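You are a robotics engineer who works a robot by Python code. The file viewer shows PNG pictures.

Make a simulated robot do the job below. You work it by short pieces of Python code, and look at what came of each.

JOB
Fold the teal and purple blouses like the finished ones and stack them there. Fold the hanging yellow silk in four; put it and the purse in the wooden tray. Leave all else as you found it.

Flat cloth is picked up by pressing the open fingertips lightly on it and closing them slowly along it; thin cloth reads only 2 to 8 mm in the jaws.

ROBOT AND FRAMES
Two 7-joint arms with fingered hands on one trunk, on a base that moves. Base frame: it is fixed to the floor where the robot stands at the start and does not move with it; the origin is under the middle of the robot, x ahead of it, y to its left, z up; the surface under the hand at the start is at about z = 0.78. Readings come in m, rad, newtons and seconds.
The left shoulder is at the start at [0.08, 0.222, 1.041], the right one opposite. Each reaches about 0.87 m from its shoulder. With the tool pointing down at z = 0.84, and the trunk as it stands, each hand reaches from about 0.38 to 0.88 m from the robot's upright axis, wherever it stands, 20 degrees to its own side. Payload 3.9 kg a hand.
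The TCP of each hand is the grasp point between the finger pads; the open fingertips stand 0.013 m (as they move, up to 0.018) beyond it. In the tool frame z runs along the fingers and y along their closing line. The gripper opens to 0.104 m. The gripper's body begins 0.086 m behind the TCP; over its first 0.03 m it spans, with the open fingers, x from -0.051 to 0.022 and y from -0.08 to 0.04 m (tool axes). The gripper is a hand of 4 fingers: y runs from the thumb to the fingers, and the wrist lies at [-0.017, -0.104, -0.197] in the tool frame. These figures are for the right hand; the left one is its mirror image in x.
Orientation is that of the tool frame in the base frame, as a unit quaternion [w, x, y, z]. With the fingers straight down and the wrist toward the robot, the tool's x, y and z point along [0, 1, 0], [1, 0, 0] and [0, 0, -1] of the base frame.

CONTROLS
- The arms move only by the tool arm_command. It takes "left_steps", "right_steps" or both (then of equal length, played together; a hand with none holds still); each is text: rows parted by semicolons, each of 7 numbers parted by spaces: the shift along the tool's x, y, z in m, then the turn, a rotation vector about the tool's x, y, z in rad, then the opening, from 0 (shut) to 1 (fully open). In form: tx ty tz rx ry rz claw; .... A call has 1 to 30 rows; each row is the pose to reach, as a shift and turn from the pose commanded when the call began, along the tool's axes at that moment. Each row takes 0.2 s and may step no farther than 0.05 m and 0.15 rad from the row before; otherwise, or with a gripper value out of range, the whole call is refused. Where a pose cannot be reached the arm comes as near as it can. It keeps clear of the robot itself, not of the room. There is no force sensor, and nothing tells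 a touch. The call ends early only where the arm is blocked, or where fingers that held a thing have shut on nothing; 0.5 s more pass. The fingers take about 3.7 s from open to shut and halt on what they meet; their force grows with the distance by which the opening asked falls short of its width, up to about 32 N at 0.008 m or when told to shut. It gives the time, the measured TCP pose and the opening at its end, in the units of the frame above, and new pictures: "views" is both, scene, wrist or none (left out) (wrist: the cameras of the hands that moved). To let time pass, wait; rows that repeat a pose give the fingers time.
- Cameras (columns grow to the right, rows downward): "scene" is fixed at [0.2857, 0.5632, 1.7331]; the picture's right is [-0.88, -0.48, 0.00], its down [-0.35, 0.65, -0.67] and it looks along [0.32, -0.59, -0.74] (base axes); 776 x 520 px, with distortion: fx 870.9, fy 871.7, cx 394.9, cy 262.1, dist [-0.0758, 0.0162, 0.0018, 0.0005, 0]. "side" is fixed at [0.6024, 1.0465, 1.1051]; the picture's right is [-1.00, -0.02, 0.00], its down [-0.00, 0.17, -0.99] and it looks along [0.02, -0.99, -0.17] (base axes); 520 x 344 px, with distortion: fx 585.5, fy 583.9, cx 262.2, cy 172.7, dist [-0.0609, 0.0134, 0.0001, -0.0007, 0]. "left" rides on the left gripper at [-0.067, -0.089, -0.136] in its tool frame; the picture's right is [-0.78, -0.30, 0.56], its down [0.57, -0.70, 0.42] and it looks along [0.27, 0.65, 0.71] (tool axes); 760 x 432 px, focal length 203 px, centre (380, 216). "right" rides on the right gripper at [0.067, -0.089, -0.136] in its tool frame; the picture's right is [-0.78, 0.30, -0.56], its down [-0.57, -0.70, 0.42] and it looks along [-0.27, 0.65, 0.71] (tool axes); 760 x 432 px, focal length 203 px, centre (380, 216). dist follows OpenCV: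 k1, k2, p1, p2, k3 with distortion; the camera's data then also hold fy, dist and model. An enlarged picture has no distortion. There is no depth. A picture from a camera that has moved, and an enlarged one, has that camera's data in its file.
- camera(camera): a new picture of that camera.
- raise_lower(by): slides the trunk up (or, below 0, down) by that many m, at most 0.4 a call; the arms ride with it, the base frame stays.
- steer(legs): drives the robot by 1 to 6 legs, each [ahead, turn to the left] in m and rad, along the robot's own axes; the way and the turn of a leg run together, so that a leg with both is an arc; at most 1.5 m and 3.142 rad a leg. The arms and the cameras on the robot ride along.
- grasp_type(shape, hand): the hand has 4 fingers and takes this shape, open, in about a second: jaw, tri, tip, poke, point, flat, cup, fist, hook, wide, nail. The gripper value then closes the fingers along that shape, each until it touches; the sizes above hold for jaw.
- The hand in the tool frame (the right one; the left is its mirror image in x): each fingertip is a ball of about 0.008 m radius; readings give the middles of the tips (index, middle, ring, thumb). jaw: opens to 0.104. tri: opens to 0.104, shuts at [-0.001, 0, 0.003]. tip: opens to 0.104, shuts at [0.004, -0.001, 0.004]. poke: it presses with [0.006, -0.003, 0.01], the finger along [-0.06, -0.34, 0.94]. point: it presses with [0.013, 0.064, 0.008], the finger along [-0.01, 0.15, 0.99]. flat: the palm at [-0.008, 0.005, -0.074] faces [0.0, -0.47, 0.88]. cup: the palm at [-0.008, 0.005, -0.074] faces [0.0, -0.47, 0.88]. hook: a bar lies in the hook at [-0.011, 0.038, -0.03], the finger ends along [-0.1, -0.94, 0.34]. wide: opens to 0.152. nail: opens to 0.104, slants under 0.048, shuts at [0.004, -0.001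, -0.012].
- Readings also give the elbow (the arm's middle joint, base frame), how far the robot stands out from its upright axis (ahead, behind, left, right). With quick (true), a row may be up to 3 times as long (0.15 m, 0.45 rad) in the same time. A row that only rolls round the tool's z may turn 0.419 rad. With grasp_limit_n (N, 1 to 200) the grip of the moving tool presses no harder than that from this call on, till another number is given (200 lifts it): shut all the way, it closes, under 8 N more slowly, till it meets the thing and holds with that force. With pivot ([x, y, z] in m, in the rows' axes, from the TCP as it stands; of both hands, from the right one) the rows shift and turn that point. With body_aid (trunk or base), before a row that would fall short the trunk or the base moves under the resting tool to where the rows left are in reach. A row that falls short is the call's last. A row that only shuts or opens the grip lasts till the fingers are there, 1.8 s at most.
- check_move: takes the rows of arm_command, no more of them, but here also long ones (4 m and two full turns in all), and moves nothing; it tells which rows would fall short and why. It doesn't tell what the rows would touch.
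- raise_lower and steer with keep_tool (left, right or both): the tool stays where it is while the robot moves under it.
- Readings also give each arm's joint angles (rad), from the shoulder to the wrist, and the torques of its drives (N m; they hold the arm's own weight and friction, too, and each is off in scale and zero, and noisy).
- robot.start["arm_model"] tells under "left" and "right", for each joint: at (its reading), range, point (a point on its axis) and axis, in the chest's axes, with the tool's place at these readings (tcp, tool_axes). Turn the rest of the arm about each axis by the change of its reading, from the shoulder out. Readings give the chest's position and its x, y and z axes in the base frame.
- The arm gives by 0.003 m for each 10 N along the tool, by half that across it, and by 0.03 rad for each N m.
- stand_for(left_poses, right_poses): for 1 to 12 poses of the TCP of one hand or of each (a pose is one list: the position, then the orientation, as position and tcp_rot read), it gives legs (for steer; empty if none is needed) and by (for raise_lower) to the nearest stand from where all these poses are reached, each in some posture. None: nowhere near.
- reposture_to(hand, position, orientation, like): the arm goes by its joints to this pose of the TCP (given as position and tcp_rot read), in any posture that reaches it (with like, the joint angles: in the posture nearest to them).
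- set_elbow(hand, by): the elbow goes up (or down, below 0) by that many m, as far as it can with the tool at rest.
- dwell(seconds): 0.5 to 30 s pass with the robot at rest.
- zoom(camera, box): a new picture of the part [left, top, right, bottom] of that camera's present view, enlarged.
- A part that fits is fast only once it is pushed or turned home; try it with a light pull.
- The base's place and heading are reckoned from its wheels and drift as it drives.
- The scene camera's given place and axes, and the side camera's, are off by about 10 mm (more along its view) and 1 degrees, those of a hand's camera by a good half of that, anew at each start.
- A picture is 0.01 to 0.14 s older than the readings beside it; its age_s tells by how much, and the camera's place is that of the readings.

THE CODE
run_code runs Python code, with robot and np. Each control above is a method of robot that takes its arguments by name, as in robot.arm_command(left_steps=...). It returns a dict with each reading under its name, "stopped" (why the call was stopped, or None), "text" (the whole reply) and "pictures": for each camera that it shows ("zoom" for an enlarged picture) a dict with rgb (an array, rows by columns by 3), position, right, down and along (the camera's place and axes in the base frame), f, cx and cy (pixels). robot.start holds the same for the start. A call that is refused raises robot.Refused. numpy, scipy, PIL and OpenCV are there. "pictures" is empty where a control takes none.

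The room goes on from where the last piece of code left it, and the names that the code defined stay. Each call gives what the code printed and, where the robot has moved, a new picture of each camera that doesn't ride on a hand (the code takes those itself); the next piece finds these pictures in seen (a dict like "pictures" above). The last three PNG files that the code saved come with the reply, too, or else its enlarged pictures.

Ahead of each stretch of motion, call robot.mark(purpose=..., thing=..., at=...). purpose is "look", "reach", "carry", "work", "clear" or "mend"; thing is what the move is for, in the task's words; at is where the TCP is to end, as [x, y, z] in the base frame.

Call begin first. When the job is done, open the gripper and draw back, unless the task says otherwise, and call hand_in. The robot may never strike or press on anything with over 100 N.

Request:
begin()

```text
The code runs in /workdir/runs/start0.
time_s: 0.0
left_position: [0.4814, 0.2108, 0.9441]
left_tcp_rot: [0.003, 0.708, 0.706, 0.001]
left_finger_gap: 0.1037
left_shape: jaw
left_fingertips: [[-0.0118, 0.0586, 0.003], [0.0106, 0.0601, 0.0044], [0.035, 0.0611, -0.0001], [-0.0004, -0.0596, 0.0011]]
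left_joint angles: [0.501, 0.862, -0.148, 2.466, 0.815, -1.943, 0.881]
left_joint torques: [12.61, 6.07, 2.61, 0.77, -1.28, 0.72, -0.1]
left_elbow: [0.224, 0.426, 0.8921]
right_position: [0.5266, -0.2093, 0.9168]
right_tcp_rot: [-0.003, 0.706, 0.708, -0.001]
right_finger_gap: 0.1037
right_shape: jaw
right_fingertips: [[0.012, 0.0593, 0.0025], [-0.0116, 0.0597, 0.0042], [-0.0356, 0.0588, 0.0], [-0.0001, -0.0598, 0.0015]]
right_joint angles: [0.55, 0.995, -0.298, 2.328, 0.838, -1.724, 0.915]
right_joint torques: [12.07, 6.81, 5.33, 1.82, -1.58, 0.6, 0.06]
right_elbow: [0.2239, -0.4462, 0.923]
trunk travel left (down, up): [-0.492, 0.448]
robot x, y, heading: [-0.0007, -0.001, 0.006]
stands out: [0.6, 0.24, 0.5, 0.52]
chest position: [0.0001, 0.0002, 1.039]
chest axes: [[1.0, 0.0, -0.0002], [0.0, 1.0, 0.0], [0.0002, 0.0, 1.0]]
at 0 s; pictures: scene, side
```

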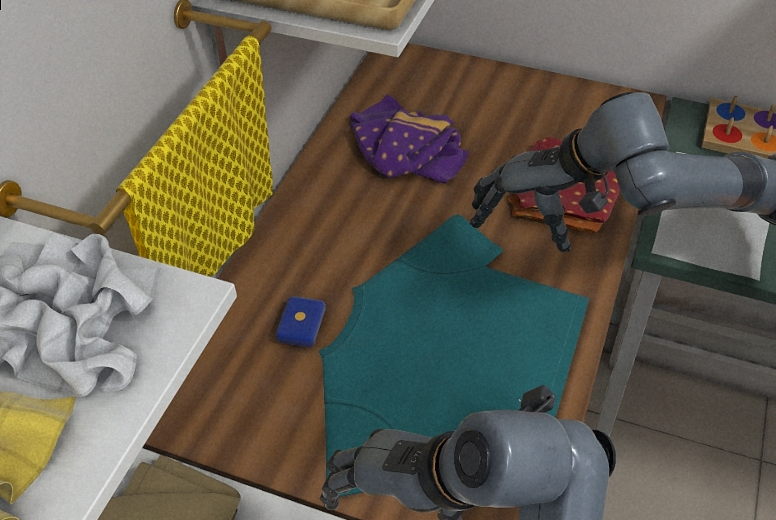

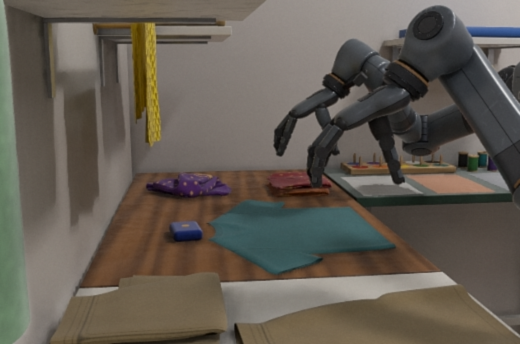

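```python
import numpy as np, json
from PIL import Image
print(robot.start.keys())
print(robot.start['text'] if 'text' in robot.start else '')
print(robot.start['arm_model'])
for k,v in robot.start['pictures'].items():
    print(k, {a:(b if a!='rgb' else b.shape) for a,b in v.items()})
def save(p,name,scale=1):
    im=Image.fromarray(p['rgb'] if isinstance(p,dict) else p)
    if scale!=1: im=im.resize((int(im.width*scale),int(im.height*scale)),Image.LANCZOS)
    im.save(name)
r=robot.camera(camera='left'); L0=r['pictures']['left']; save(L0,'l.png',1.5)
print(r['text'])
r=robot.camera(camera='right'); R0=r['pictures']['right']; save(R0,'r.png',1.5)
print({a:(b if a!='rgb' else b.shape) for a,b in R0.items()})
save(robot.start['pictures']['scene'],'s.png',2)
```

```text
dict_keys(['stopped', 'text', 'time_s', 'left_position', 'left_tcp_rot', 'left_finger_gap', 'left_shape', 'left_fingertips', 'left_joint angles', 'left_joint torques', 'left_elbow', 'right_position', 'right_tcp_rot', 'right_finger_gap', 'right_shape', 'right_fingertips', 'right_joint angles', 'right_joint torques', 'right_elbow', 'trunk travel left (down, up)', 'robot x, y, heading', 'stands out', 'chest position', 'chest axes', 'pictures', 'arm_model'])
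time_s: 0.0
left_position: [0.4814, 0.2108, 0.9441]
left_tcp_rot: [0.003, 0.708, 0.706, 0.001]
left_finger_gap: 0.1037
left_shape: jaw
left_fingertips: [[-0.0118, 0.0586, 0.003], [0.0106, 0.0601, 0.0044], [0.035, 0.0611, -0.0001], [-0.0004, -0.0596, 0.0011]]
left_joint angles: [0.501, 0.862, -0.148, 2.466, 0.815, -1.943, 0.881]
left_joint torques: [12.61, 6.07, 2.61, 0.77, -1.28, 0.72, -0.1]
left_elbow: [0.224, 0.426, 0.8921]
right_position: [0.5266, -0.2093, 0.9168]
right_tcp_rot: [-0.003, 0.706, 0.708, -0.001]
right_finger_gap: 0.1037
right_shape: jaw
right_fingertips: [[0.012, 0.0593, 0.0025], [-0.0116, 0.0597, 0.0042], [-0.0356, 0.0588, 0.0], [-0.0001, -0.0598, 0.0015]]
right_joint angles: [0.55, 0.995, -0.298, 2.328, 0.838, -1.724, 0.915]
right_joint torques: [12.07, 6.81, 5.33, 1.82, -1.58, 0.6, 0.06]
right_elbow: [0.2239, -0.4462, 0.923]
trunk travel left (down, up): [-0.492, 0.448]
robot x, y, heading: [-0.0007, -0.001, 0.006]
stands out: [0.6, 0.24, 0.5, 0.52]
chest position: [0.0001, 0.0002, 1.039]
chest axes: [[1.0, 0.0, -0.0002], [0.0, 1.0, 0.0], [0.0002, 0.0, 1.0]]
{'left': {'at': [0.50021, 0.86219, -0.14905, 2.4665, 0.81489, -1.94308, 0.88157], 'range': [[-1.15192, 2.96706], [-0.40143, 2.56563], [-2.56563, 2.56563], [0.03491, 2.51327], [-2.86234, 2.86234], [-2.00713, 2.00713], [-3.00197, 3.00197]], 'point': [[0.0698, 0.1535, 0.0001], [0.0797, 0.2223, 0.0025], [0.1149, 0.2855, -0.0454], [0.224, 0.4259, -0.1466], [0.2798, 0.3555, -0.078], [0.3754, 0.228, 0.1013], [0.4088, 0.2279, 0.0575]], 'axis': [[0.0, -0.9553, -0.2955], [0.8774, -0.1417, 0.4583], [-0.4058, -0.7286, 0.5517], [0.1226, -0.6416, -0.7572], [-0.2492, 0.7186, -0.6493], [-0.6149, -0.6353, -0.4672], [-0.6063, 0.0021, 0.7952]], 'slides': [False, False, False, False, False, False, False], 'tcp': [0.481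, 0.2108, -0.0947], 'tool_axes': [[0.0019, 1.0, -0.0012], [1.0, -0.0019, 0.0057], [0.0057, -0.0012, -1.0]]}, 'right': {'at': [0.5496, 0.99466, -0.29915, 2.3274, 0.83741, -1.72491, 0.91438], 'range': [[-1.15192, 2.96706], [-0.40143, 2.56563], [-2.56563, 2.56563], [0.03491, 2.51327], [-2.86234, 2.86234], [-2.00713, 2.00713], [-3.00197, 3.00197]], 'point': [[0.0698, -0.1535, 0.0001], [0.0806, -0.2222, 0.003], [0.1154, -0.292, -0.0349], [0.2239, -0.4455, -0.1157], [0.2936, -0.3712, -0.0668], [0.4229, -0.2273, 0.0749], [0.4558, -0.227, 0.0308]], 'axis': [[0.0, -0.9553, 0.2955], [-0.8527, -0.1544, -0.4991], [0.4014, -0.8051, -0.4367], [-0.0683, -0.5018, 0.8623], [0.3886, 0.7827, 0.4862], [0.6368, -0.6095, 0.4722], [0.5984, 0.0046, -0.8012]], 'slides': [False, False, False, False, False, False, False], 'tcp': [0.5264, -0.2095, -0.122], 'tool_axes': [[-0.0035, 1.0, 0.0031], [1.0, 0.0035, -0.0043], [-0.0043, 0.0031, -1.0]]}}
scene {'position': array([0.2857, 0.5632, 1.7331]), 'right': array([-0.8788, -0.4772,  0.    ]), 'down': array([-0.3543,  0.6526, -0.6698]), 'along': array([ 0.3196, -0.5886, -0.7426]), 'f': 870.9, 'cx': 394.9, 'cy': 262.1, 'fy': 871.7, 'dist': array([-0.0758,  0.0162,  0.0018,  0.0005,  0.    ]), 'model': 'radial', 'age_s': 0.02, 'rgb': (520, 776, 3)}
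right {'position': array([ 0.4383, -0.1433,  1.0545]), 'right': array([ 0.302 , -0.7766,  0.5529]), 'down': array([-0.7005, -0.5742, -0.4237]), 'along': array([ 0.6466, -0.2595, -0.7175]), 'f': 203.3, 'cx': 380.0, 'cy': 216.0, 'age_s': 0.049, 'rgb': (432, 760, 3)}
left {'position': array([0.3916, 0.1442, 1.0792]), 'right': array([-0.2936, -0.7758, -0.5584]), 'down': array([-0.6982,  0.5731, -0.429 ]), 'along': array([ 0.6529,  0.264 , -0.7099]), 'f': 203.3, 'cx': 380.0, 'cy': 216.0, 'age_s': 0.039, 'rgb': (432, 760, 3)}
side {'position': array([0.6024, 1.0465, 1.1051]), 'right': array([-0.9998, -0.0182,  0.    ]), 'down': array([-0.0031,  0.1712, -0.9852]), 'along': array([ 0.0179, -0.9851, -0.1712]), 'f': 585.5, 'cx': 262.2, 'cy': 172.7, 'fy': 583.9, 'dist': array([-0.0609,  0.0134,  0.0001, -0.0007,  0.    ]), 'model': 'radial', 'age_s': 0.025, 'rgb': (344, 520, 3)}
taken
{'position': array([ 0.4383, -0.1433,  1.0545]), 'right': array([ 0.302 , -0.7766,  0.5529]), 'down': array([-0.7005, -0.5742, -0.4237]), 'along': array([ 0.6466, -0.2595, -0.7175]), 'f': 203.3, 'cx': 380.0, 'cy': 216.0, 'age_s': 0.049, 'rgb': (432, 760, 3)}
at 0 s; pictures: l.png, r.png, s.png
```

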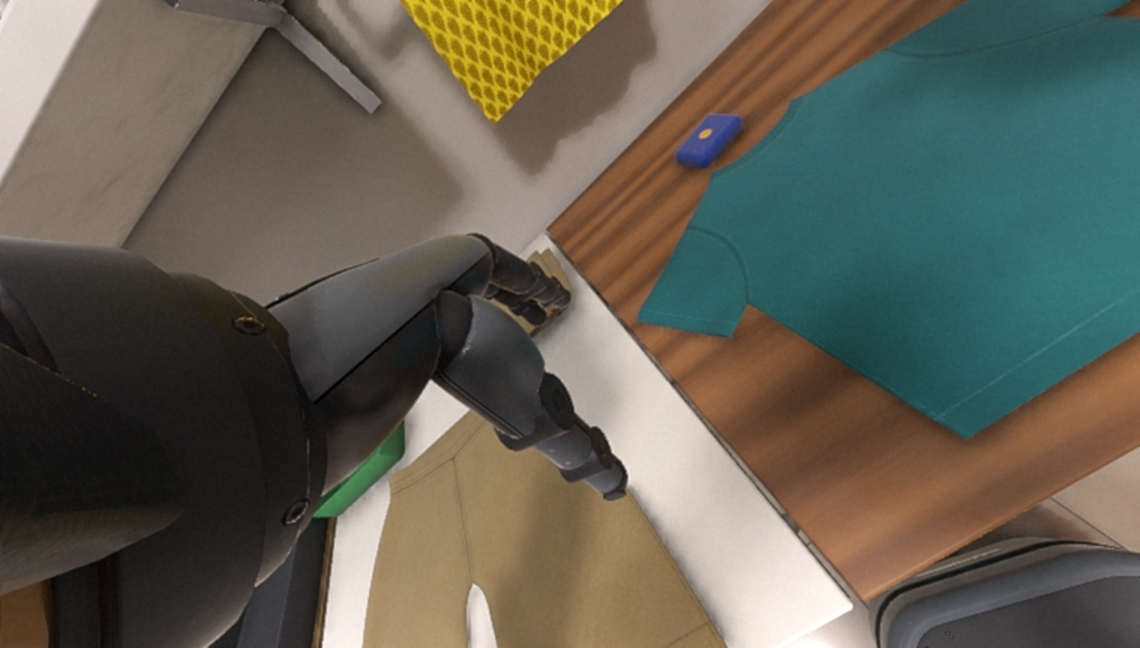

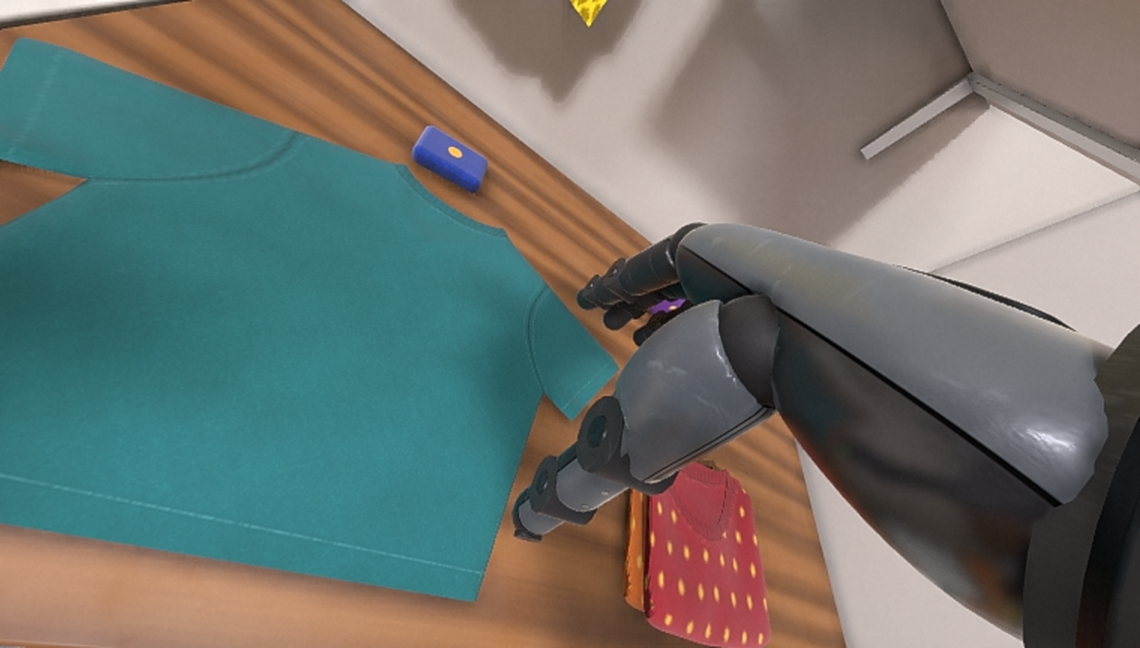

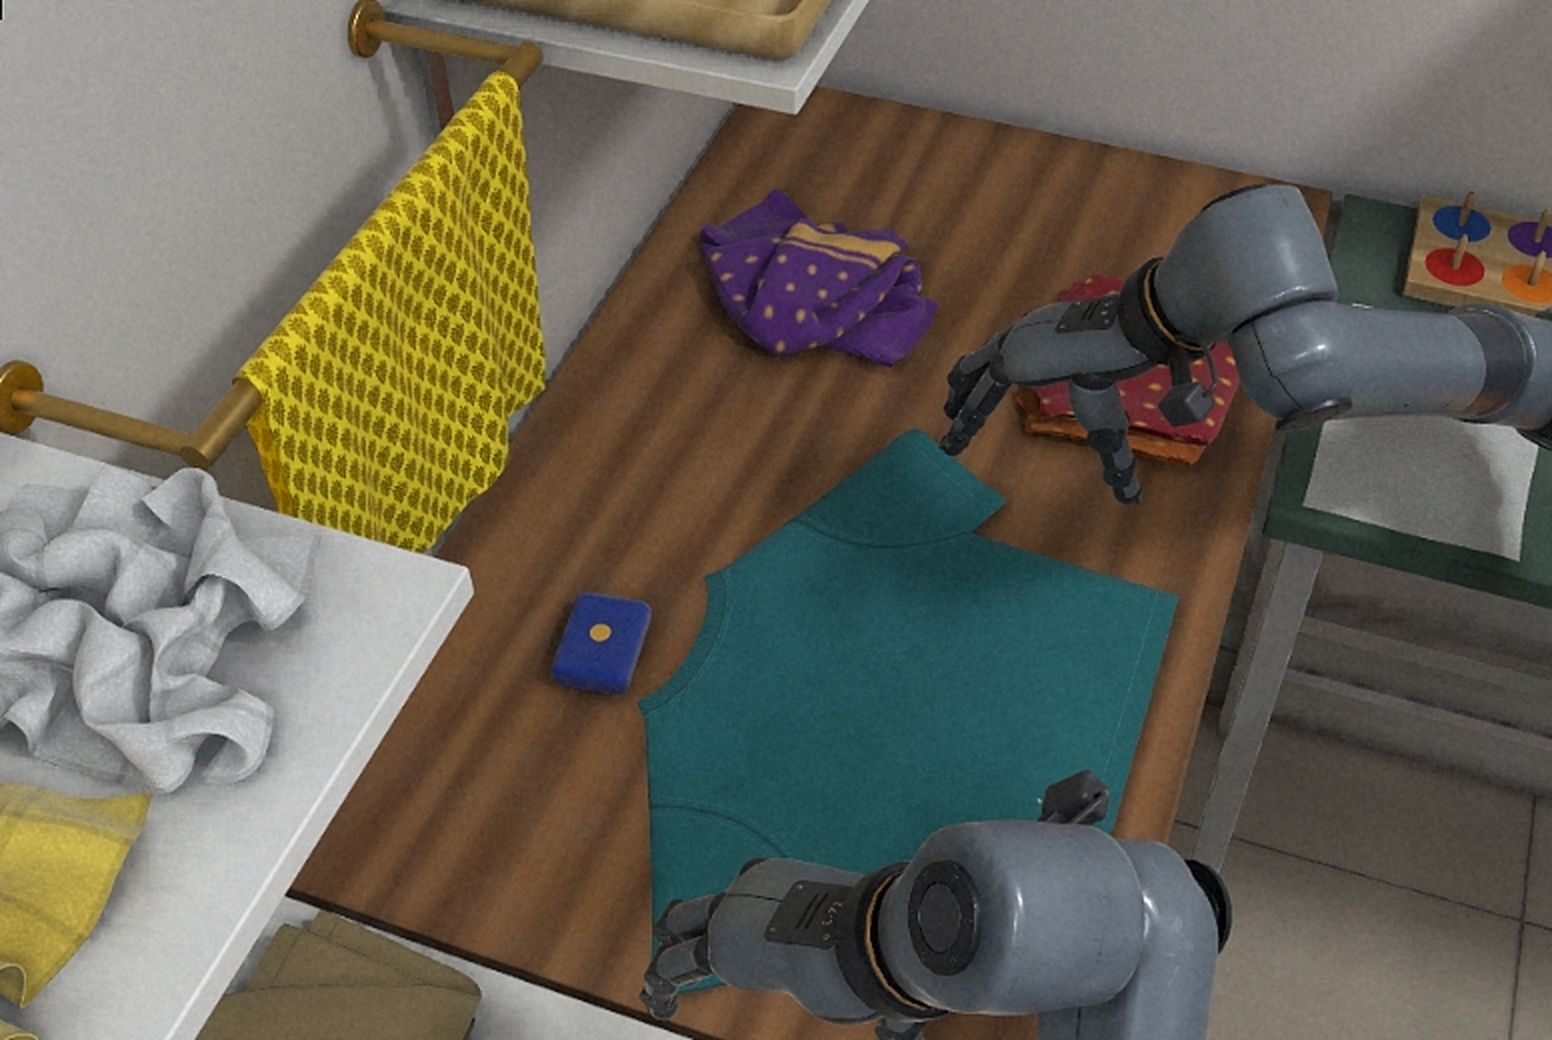

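```python
import cv2
from scipy.spatial.transform import Rotation as Rot
def proj(p,P):
    P=np.atleast_2d(np.array(P,float))
    d=P-p['position']
    z=d@p['along']; x=d@p['right']/z; y=d@p['down']/z
    if 'dist' in p and p['dist'] is not None:
        k1,k2,p1,p2,k3=p['dist']; r2=x*x+y*y
        f=1+k1*r2+k2*r2*r2+k3*r2**3
        x,y=x*f+2*p1*x*y+p2*(r2+2*x*x), y*f+p1*(r2+2*y*y)+2*p2*x*y
    u=p['cx']+p['f']*x; v=p['cy']+p.get('fy',p['f'])*y
    u=np.where(z>0.01,u,-1e4)
    return np.stack([u,v],1)
def ray(p,uv):
    u,v=uv
    x=(u-p['cx'])/p['f']; y=(v-p['cy'])/p.get('fy',p['f'])
    if 'dist' in p and p['dist'] is not None:
        K=np.eye(3)
        x,y=cv2.undistortPoints(np.array([[[x,y]]],float),K,np.array(p['dist'],float))[0,0]
    d=p['along']+x*p['right']+y*p['down']
    return d/np.linalg.norm(d)
def onz(p,uv,z=0.78):
    d=ray(p,uv); t=(z-p['position'][2])/d[2]
    return p['position']+t*d
def onplane(p,uv,ax,val):
    d=ray(p,uv); t=(val-p['position'][ax])/d[ax]
    return p['position']+t*d
def tri(*obs):
    A=np.zeros((3,3)); b=np.zeros(3)
    for p,uv in obs:
        d=ray(p,uv); M=np.eye(3)-np.outer(d,d); A+=M; b+=M@p['position']
    X=np.linalg.solve(A,b)
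    res=[np.linalg.norm(np.cross(X-p['position'],ray(p,uv))) for p,uv in obs]
    return X.round(4),np.round(res,4)
def ortho(p,z=0.78,xr=(0.2,1.0),yr=(-0.8,0.4),res=0.001,grid=True):
    # picture: up = +x, left = +y
    xs=np.arange(xr[1],xr[0],-res); ys=np.arange(yr[1],yr[0],-res)
    Y,X=np.meshgrid(ys,xs)
    uv=proj(p,np.stack([X.ravel(),Y.ravel(),np.full(X.size,z)],1))
    im=cv2.remap(p['rgb'],uv[:,0].reshape(X.shape).astype('f4'),uv[:,1].reshape(X.shape).astype('f4'),cv2.INTER_CUBIC)
    im=np.ascontiguousarray(im)
    if grid:
        ov=im.copy()
        for gx in np.arange(np.ceil(xr[0]*20)/20,xr[1],0.05):
            r=int(round((xr[1]-gx)/res)); cv2.line(ov,(0,r),(im.shape[1],r),(255,255,255),1)
        for gy in np.arange(np.ceil(yr[0]*20)/20,yr[1],0.05):
            c=int(round((yr[1]-gy)/res)); cv2.line(ov,(c,0),(c,im.shape[0]),(255,255,255),1)
        im=cv2.addWeighted(im,0.78,ov,0.22,0)
        for gx in np.arange(np.ceil(xr[0]*10)/10,xr[1],0.1):
            r=int(round((xr[1]-gx)/res)); cv2.putText(im,'%.1f'%gx,(2,r+4),0,0.45,(255,255,0),1)
        for gy in np.arange(np.ceil(yr[0]*10)/10,yr[1],0.1):
            c=int(round((yr[1]-gy)/res)); cv2.putText(im,'%.1f'%gy,(c-14,12),0,0.45,(255,255,0),1)
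    return im
S0=robot.start['pictures']['scene']; D0=robot.start['pictures']['side']
save(ortho(S0),'o1.png'); save(ortho(L0),'o2.png'); save(ortho(R0),'o3.png')
```

```text
at 0 s; pictures: o1.png, o2.png, o3.png
```

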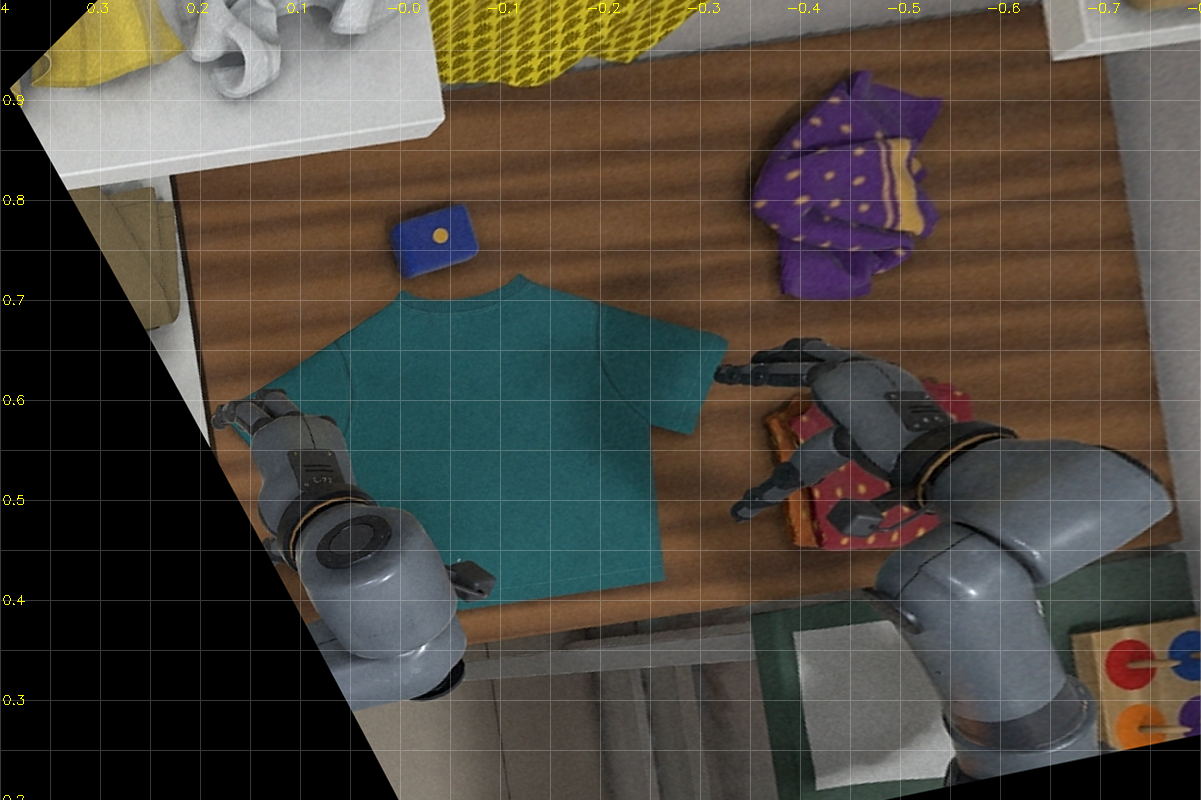

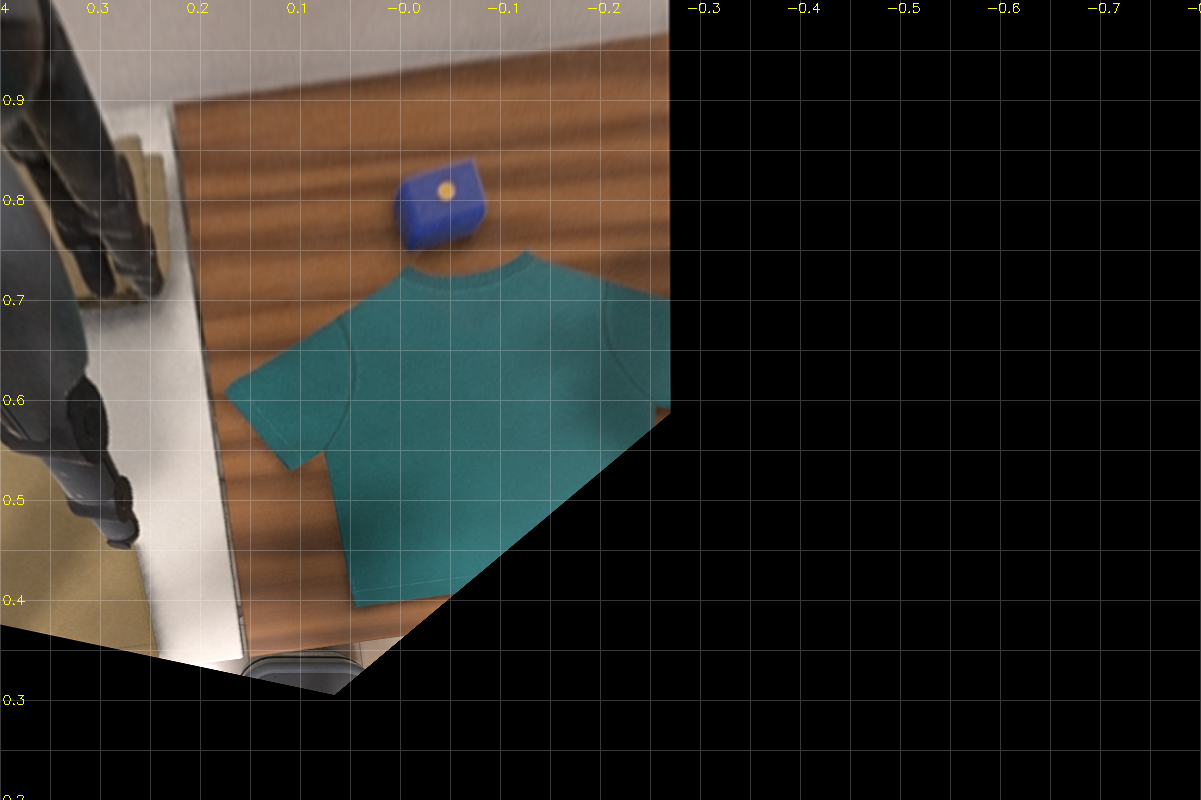

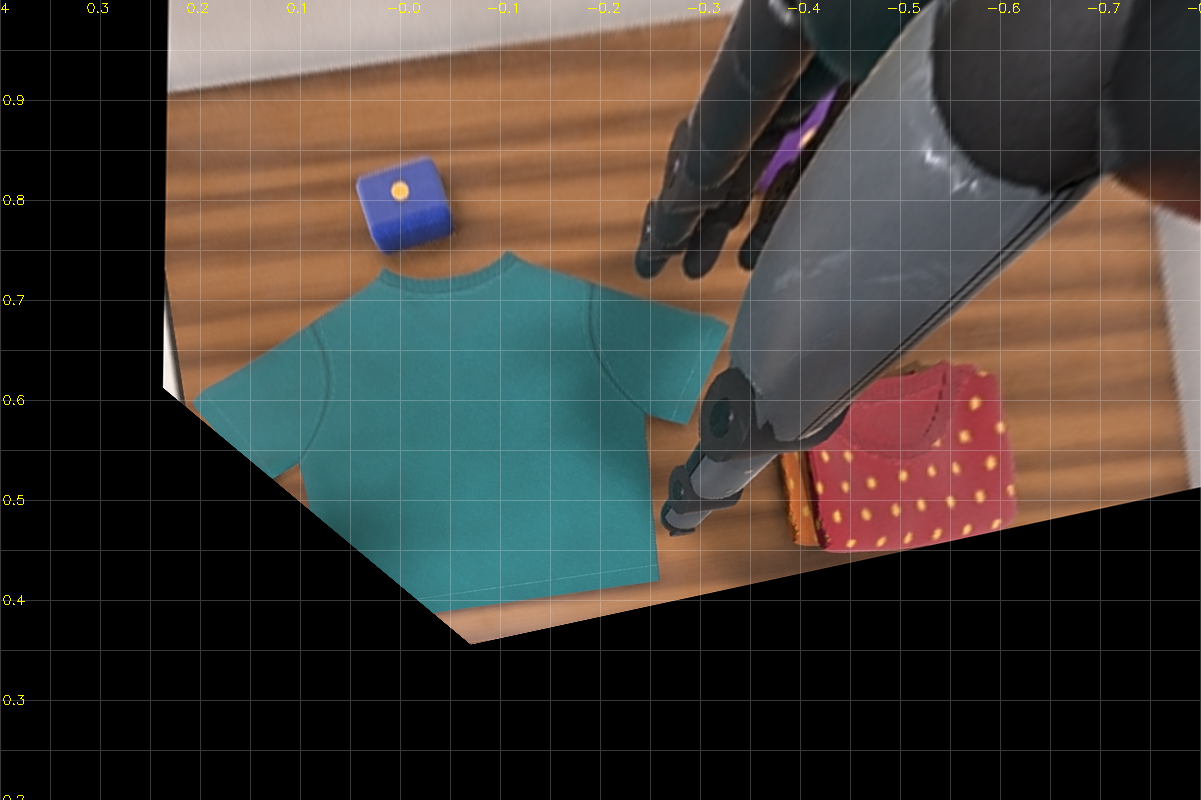

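```python
def zoom(cam,box,name=None):
    p=robot.zoom(camera=cam,box=box)['pictures']['zoom']
    if name: save(p,name)
    return p
z1=zoom('scene',[335,80,485,200],'z1.png')
z2=zoom('side',[250,150,360,220],'z2.png')
z3=zoom('right',[390,280,550,432],'z3.png')
print({a:(b if a!='rgb' else b.shape) for a,b in z1.items()})
```

```text
{'position': array([0.2857, 0.5632, 1.7331]), 'right': array([-0.8788, -0.4772,  0.    ]), 'down': array([-0.3543,  0.6526, -0.6698]), 'along': array([ 0.3196, -0.5886, -0.7426]), 'f': 3744.8, 'cx': 322.7, 'cy': 786.3, 'age_s': 0.02, 'rgb': (519, 776, 3)}
at 0 s; pictures: z1.png, z2.png, z3.png
```

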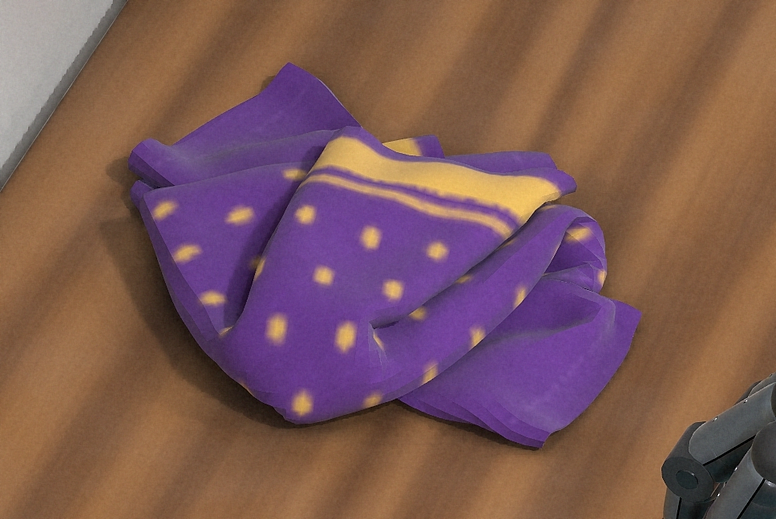

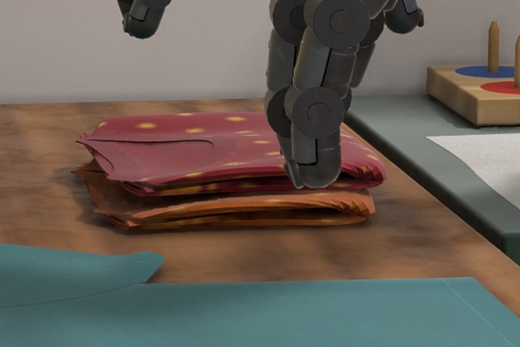

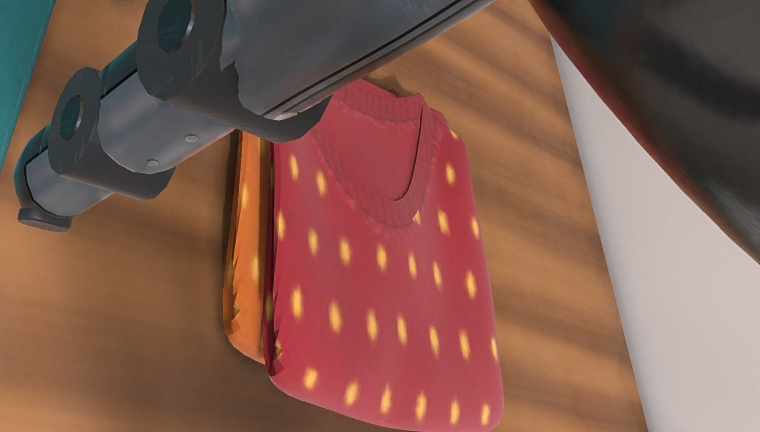

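```python
SZ={'scene':(776,520),'side':(520,344),'left':(760,432),'right':(760,432)}
def hires(cam,k=3,box=None):
    """stitched undistorted picture at k times the resolution"""
    base=robot.camera(camera=cam)['pictures'][cam]
    W,H=SZ[cam]
    if box is None: box=[0,0,W,H]
    out=dict(base); out.pop('dist',None); out.pop('model',None)
    out['f']=base['f']*k; out['fy']=base['f']*k; out['cx']=(base['cx']-box[0])*k; out['cy']=(base['cy']-box[1])*k
    ow,oh=int((box[2]-box[0])*k),int((box[3]-box[1])*k)
    im=np.zeros((oh,ow,3),np.float32); wt=np.zeros((oh,ow),np.float32)
    tw,th=W/k,H/k
    nx=max(1,int(np.ceil((box[2]-box[0])/tw-0.01))); ny=max(1,int(np.ceil((box[3]-box[1])/th-0.01)))
    U,V=np.meshgrid(np.arange(ow),np.arange(oh))
    xn=(U-out['cx'])/out['f']; yn=(V-out['cy'])/out['f']
    for x0 in np.linspace(box[0],box[2]-tw,nx) if nx>1 else [max(0,min(W-tw,(box[0]+box[2]-tw)/2))]:
        for y0 in np.linspace(box[1],box[3]-th,ny) if ny>1 else [max(0,min(H-th,(box[1]+box[3]-th)/2))]:
            b=[max(0,int(x0)-3),max(0,int(y0)-3),min(W,int(x0+tw)+3),min(H,int(y0+th)+3)]
            z=robot.zoom(camera=cam,box=b)['pictures']['zoom']
            mu=(z['cx']+z['f']*xn).astype('f4'); mv=(z['cy']+z.get('fy',z['f'])*yn).astype('f4')
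            h,w=z['rgb'].shape[:2]
            m=np.clip(np.minimum(np.minimum(mu,w-1-mu),np.minimum(mv,h-1-mv)),0,15)
            t=cv2.remap(z['rgb'],mu,mv,cv2.INTER_LINEAR)
            im+=t*m[...,None]; wt+=m
    out['rgb']=(im/np.maximum(wt,1e-6)[...,None]).astype('u1')
    return out
import time
t=time.time()
HS0=hires('scene',2); print(time.time()-t)
HD0=hires('side',3); print(time.time()-t)
save(HS0,'hs.png'); save(HD0,'hd.png')
```

```text
2.6520607471466064
5.144273996353149
at 0 s; pictures: hs.png, hd.png
```

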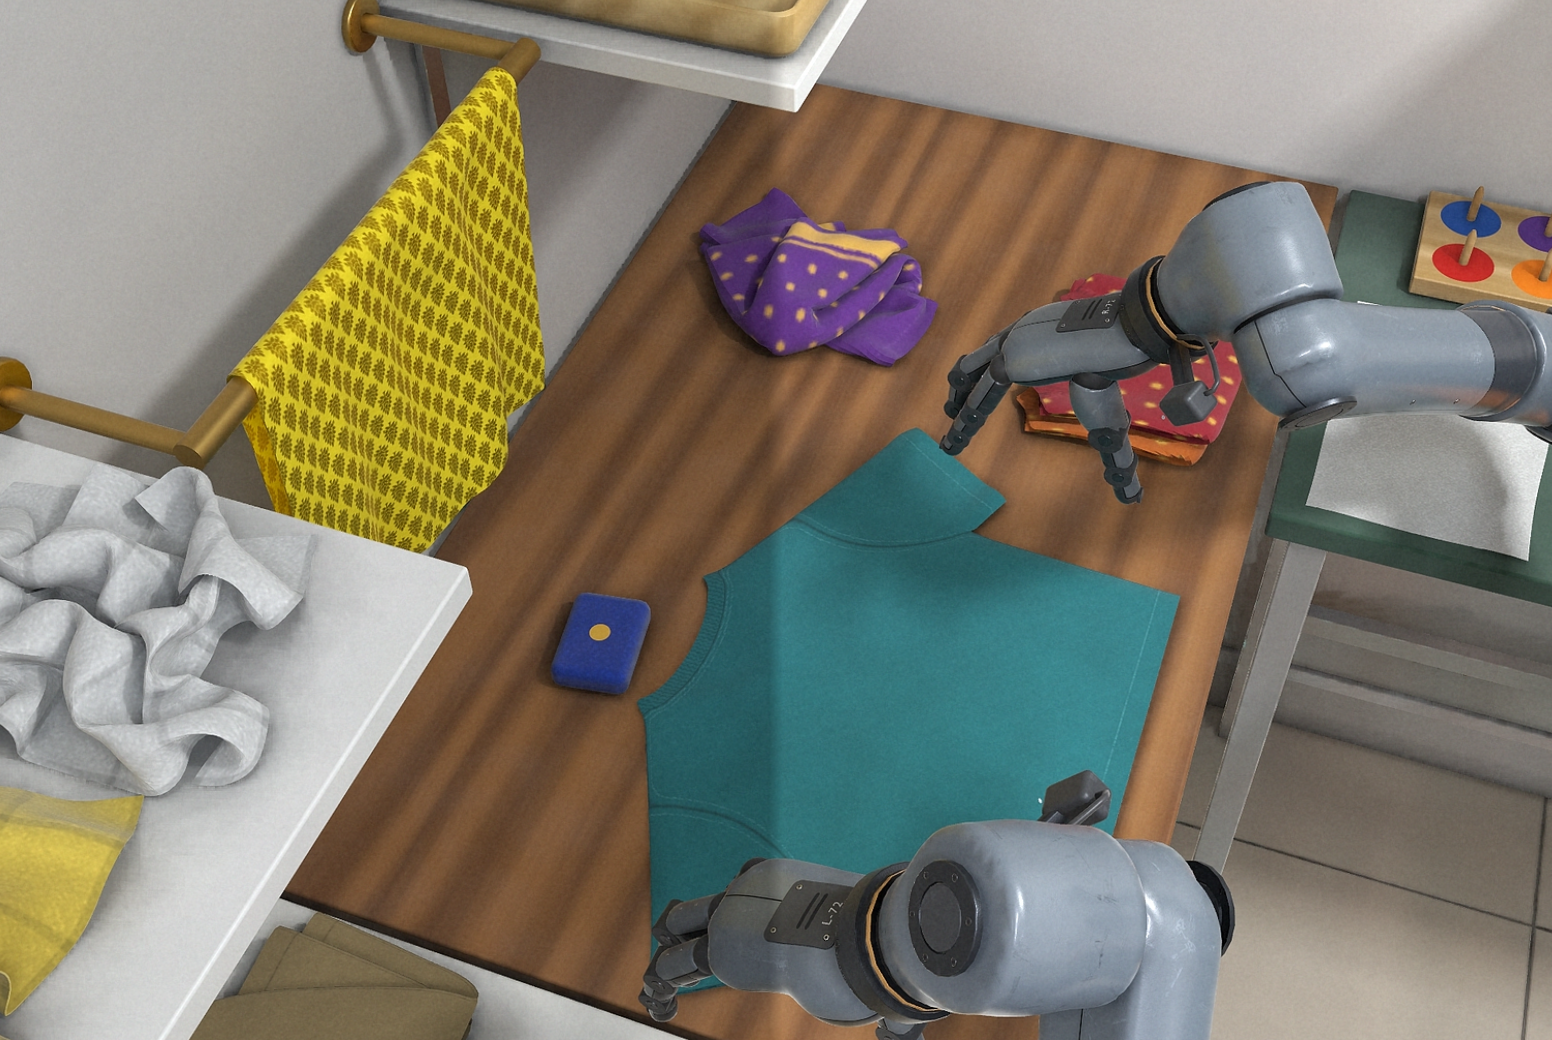

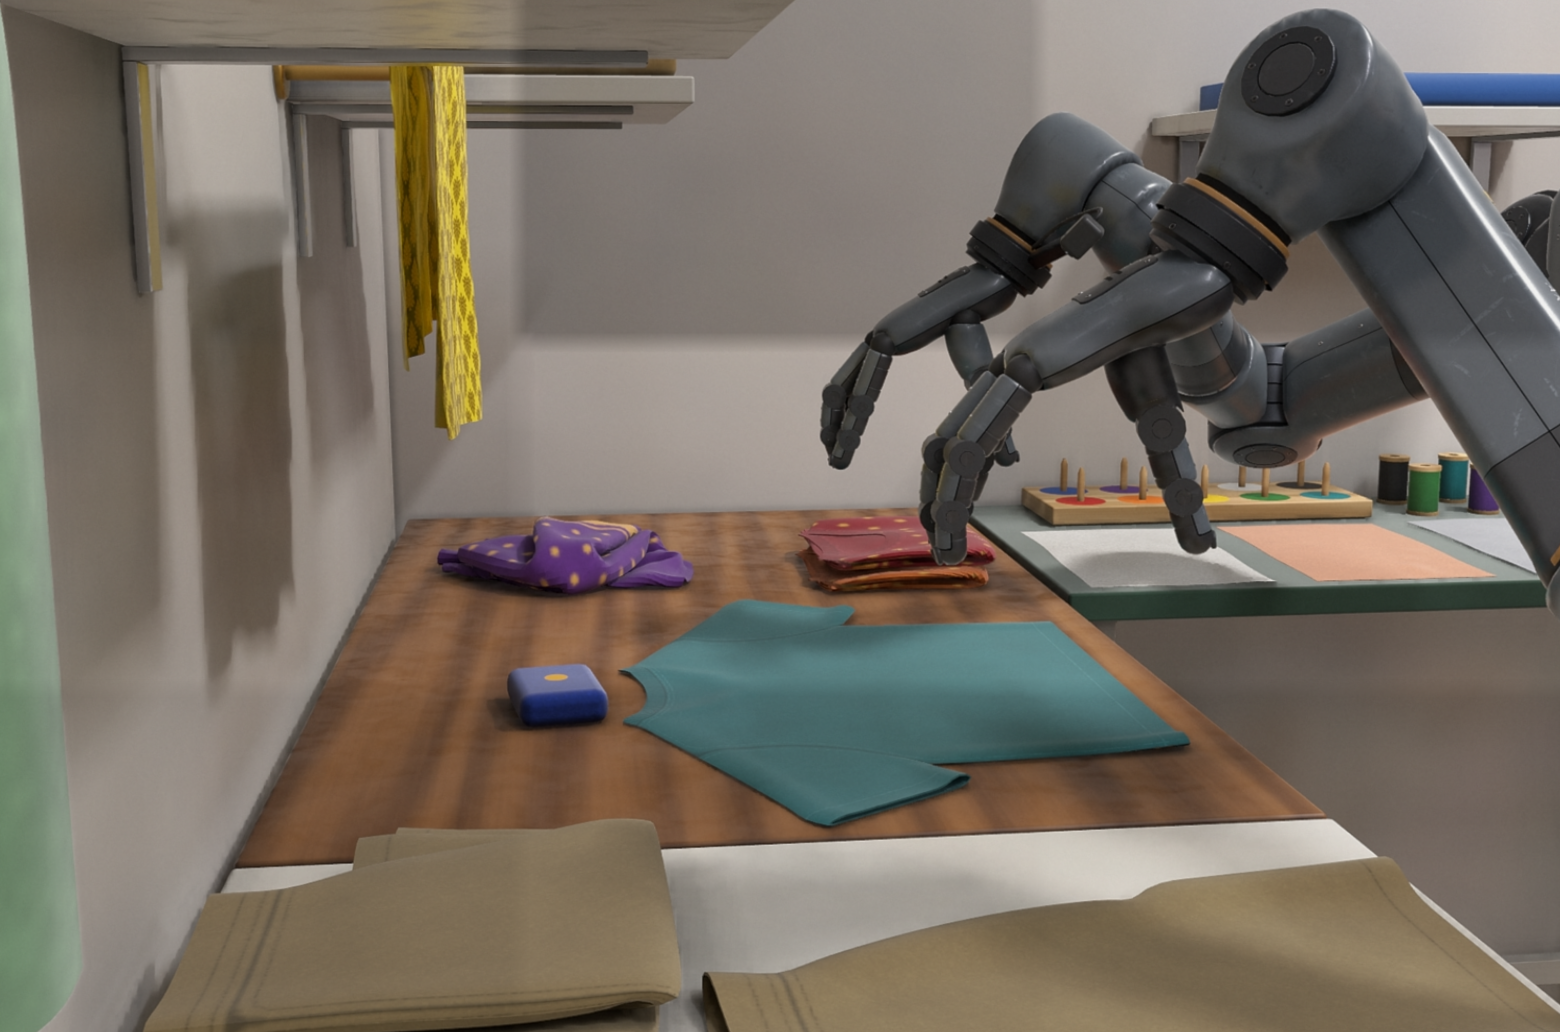

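```python
HL0=hires('left',2); HR0=hires('right',2)
save(HL0,'hl.png'); save(HR0,'hr.png')
```

```text
at 0 s; pictures: hl.png, hr.png
```

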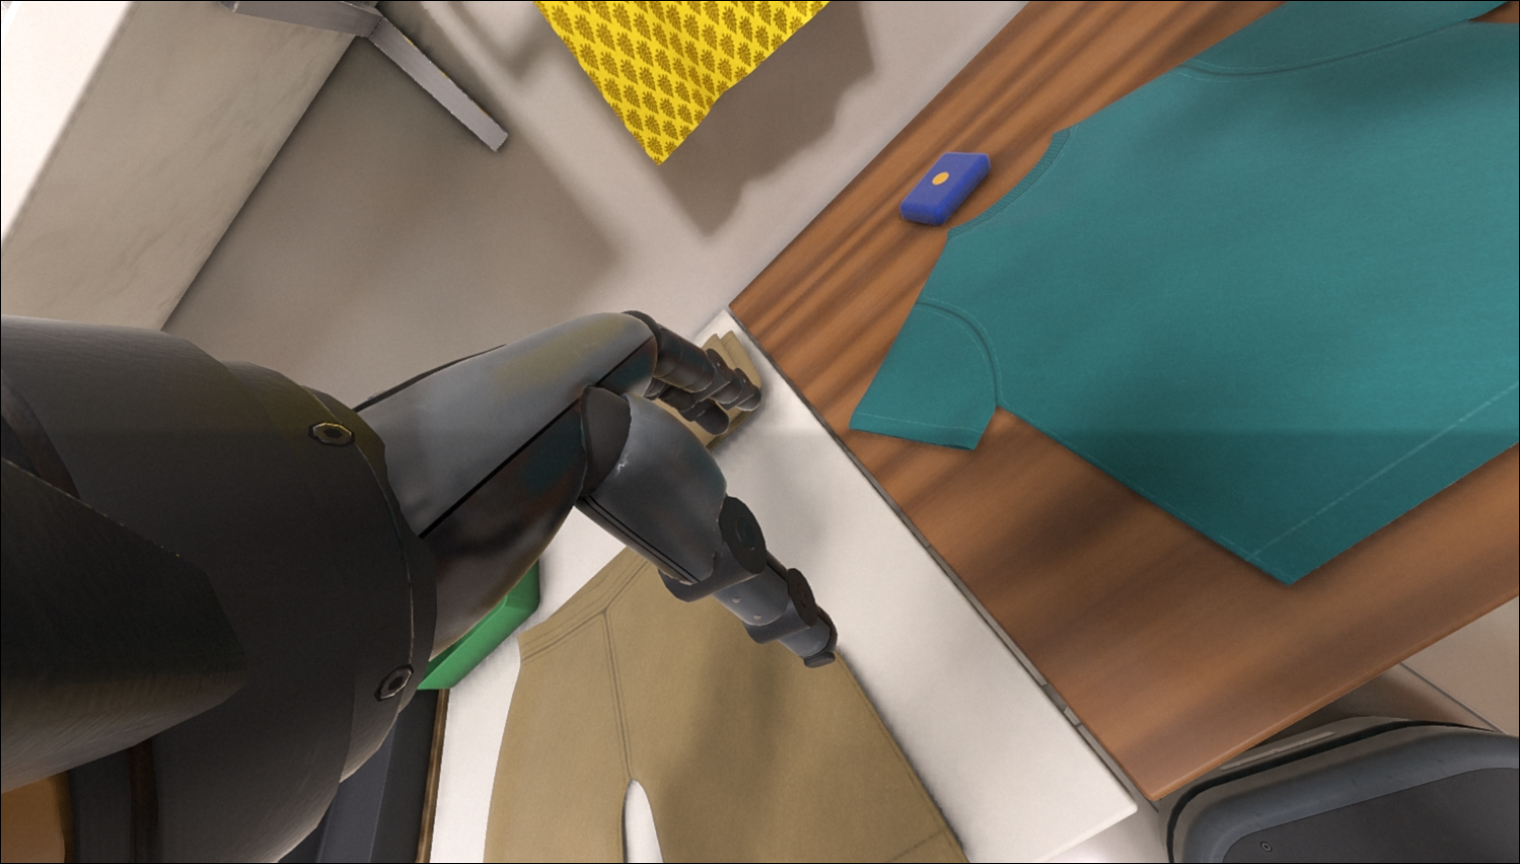

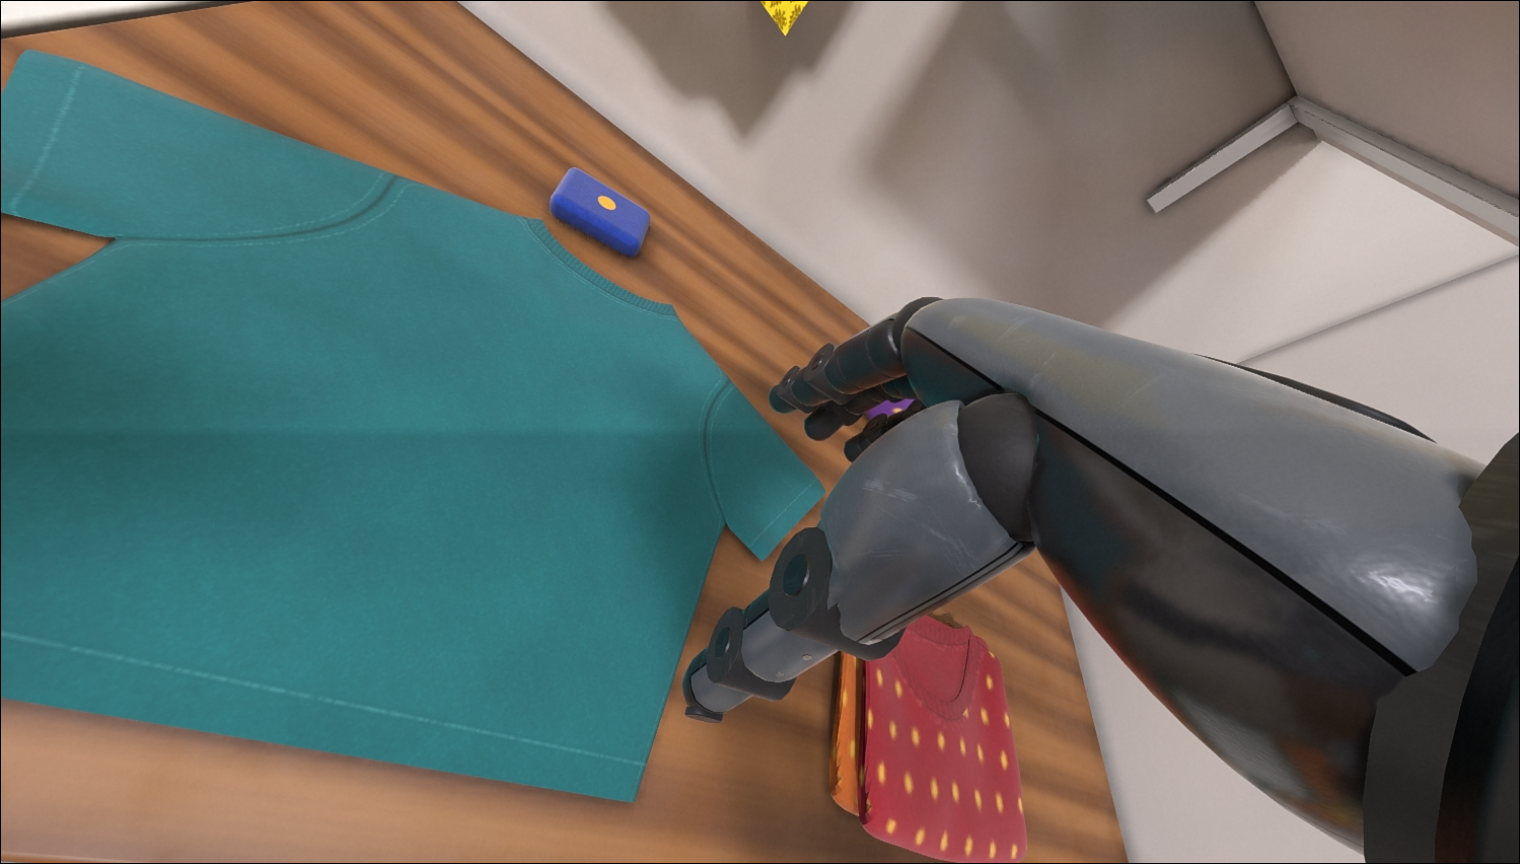

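```python
from scipy.optimize import least_squares
def q2R(q): return Rot.from_quat([q[1],q[2],q[3],q[0]]).as_matrix()
def R2q(R):
    q=Rot.from_matrix(R).as_quat(); return [float(q[3]),float(q[0]),float(q[1]),float(q[2])]
def tips(r,h):
    return np.array(r[h+'_position'])+np.array(r[h+'_fingertips'])@q2R(r[h+'_tcp_rot']).T
st=robot.start
TL,TR=tips(st,'left'),tips(st,'right')
for n,p in [('S',HS0),('D',HD0),('L',HL0),('R',HR0)]:
    print(n,proj(p,TL).round().tolist(),proj(p,TR).round().tolist())
F={'btn':dict(S=(600,632),D=(556,677),L=(941,178),R=(606,203)),
'colR':dict(S=(704,577),D=(619,671),L=(1056,132),R=(672,306)),
'colL':dict(S=(638,701),D=(624,722),L=(948,231),R=(541,220)),
'pitR':dict(S=(972,533),D=(844,624),L=(1468,22),R=(725,523)),
'pitL':dict(L=(998,405),R=(115,238)),
'hemR':dict(S=(1179,596),D=(1052,621),R=(634,802)),
'hemL':dict(D=(1189,743),L=(1292,584)),
'slRt':dict(S=(918,428),R=(826,490)),
'slRb':dict(S=(1005,501),D=(855,607),R=(762,560)),
'slLt':dict(D=(828,826),L=(850,428),R=(24,50)),
'slLb':dict(D=(969,779),L=(974,449)),
'tBL':dict(D=(235,867),L=(729,304)),
'tFL':dict(D=(1326,817),L=(1155,799)),
'silkL':dict(L=(661,163),D=(453,439),R=(785,36)),
'brL':dict(L=(503,143),D=(148,292)),
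'brR':dict(R=(1152,205),D=(305,256)),
'shR':dict(S=(797,85),D=(693,77)),
}
C=dict(S=HS0,D=HD0,L=HL0,R=HR0)
for k,v in F.items(): print(k,*tri(*[(C[c],uv) for c,uv in v.items()]))
def crop(p,uv,w=60,s=4,pts=None):
    im=p['rgb']; x0,y0=int(uv[0])-w,int(uv[1])-w
    c=np.array(Image.fromarray(im).crop((x0,y0,x0+2*w,y0+2*w)).resize((2*w*s,2*w*s),Image.BICUBIC))
    c=(255*(c/255.)**0.6).astype('u1')
    if pts is not None:
        for q in pts: cv2.circle(c,(int((q[0]-x0+.5)*s),int((q[1]-y0+.5)*s)),4,(255,0,0),-1)
    cv2.putText(c,f'{x0},{y0}',(3,14),0,0.5,(255,255,0),1)
    return c
ims=[]
for p,T in [(HS0,TR),(HD0,TR),(HD0,TL),(HR0,TR),(HL0,TL)]:
    u=proj(p,T); ims.append(np.vstack([crop(p,u[1],50,3,u),crop(p,u[3],50,3,u)]))
save(np.hstack(ims),'t.png')
```

```text
S [[692.0, 923.0], [667.0, 958.0], [639.0, 993.0], [891.0, 1046.0]] [[940.0, 443.0], [954.0, 422.0], [970.0, 396.0], [1116.0, 492.0]]
D [[945.0, 551.0], [945.0, 563.0], [947.0, 564.0], [1192.0, 554.0]] [[841.0, 484.0], [840.0, 481.0], [841.0, 471.0], [1006.0, 479.0]]
L [[742.0, 406.0], [711.0, 430.0], [672.0, 451.0], [808.0, 661.0]] [[1552.0, -255.0], [1629.0, -313.0], [1738.0, -409.0], [2706.0, -616.0]]
R [[-1323.0, -1107.0], [-1599.0, -1313.0], [-2203.0, -1801.0], [-10000.0, 3068.0]] [[777.0, 407.0], [809.0, 434.0], [846.0, 457.0], [710.0, 663.0]]
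btn [ 0.7576 -0.021   0.8154] [0.0102 0.0094 0.0025 0.0021]
colR [ 0.7297 -0.1114  0.795 ] [0.01   0.0084 0.0011 0.0014]
colL [0.7135 0.0045 0.7951] [0.01   0.008  0.0022 0.0018]
pitR [ 0.578  -0.2361  0.7978] [0.0087 0.0062 0.0063 0.0033]
pitL [0.5316 0.082  0.8047] [0.0032 0.0032]
hemR [ 0.4215 -0.2506  0.7995] [0.0047 0.0044 0.001 ]
hemL [0.389  0.0516 0.7999] [0.0041 0.0041]
slRt [ 0.6477 -0.3063  0.8084] [0.0038 0.0038]
slRb [ 0.5665 -0.2743  0.8025] [0.0073 0.0081 0.0015]
slLt [0.5921 0.1793 0.7962] [0.0056 0.006  0.0083]
slLb [0.5197 0.1113 0.797 ] [0.0014 0.0014]
tBL [0.8901 0.2234 0.7844] [0.0014 0.0014]
tFL [0.339  0.1506 0.7889] [0.0063 0.0063]
silkL [0.8264 0.0504 0.9746] [0.1206 0.0145 0.1191]
brL [0.8965 0.2752 1.0652] [0.0057 0.0057]
brR [ 1.0383 -0.4535  1.0735] [0.0045 0.0045]
shR [ 0.6793 -0.1559  1.1902] [0.0083 0.0083]
at 0 s; pictures: t.png
```

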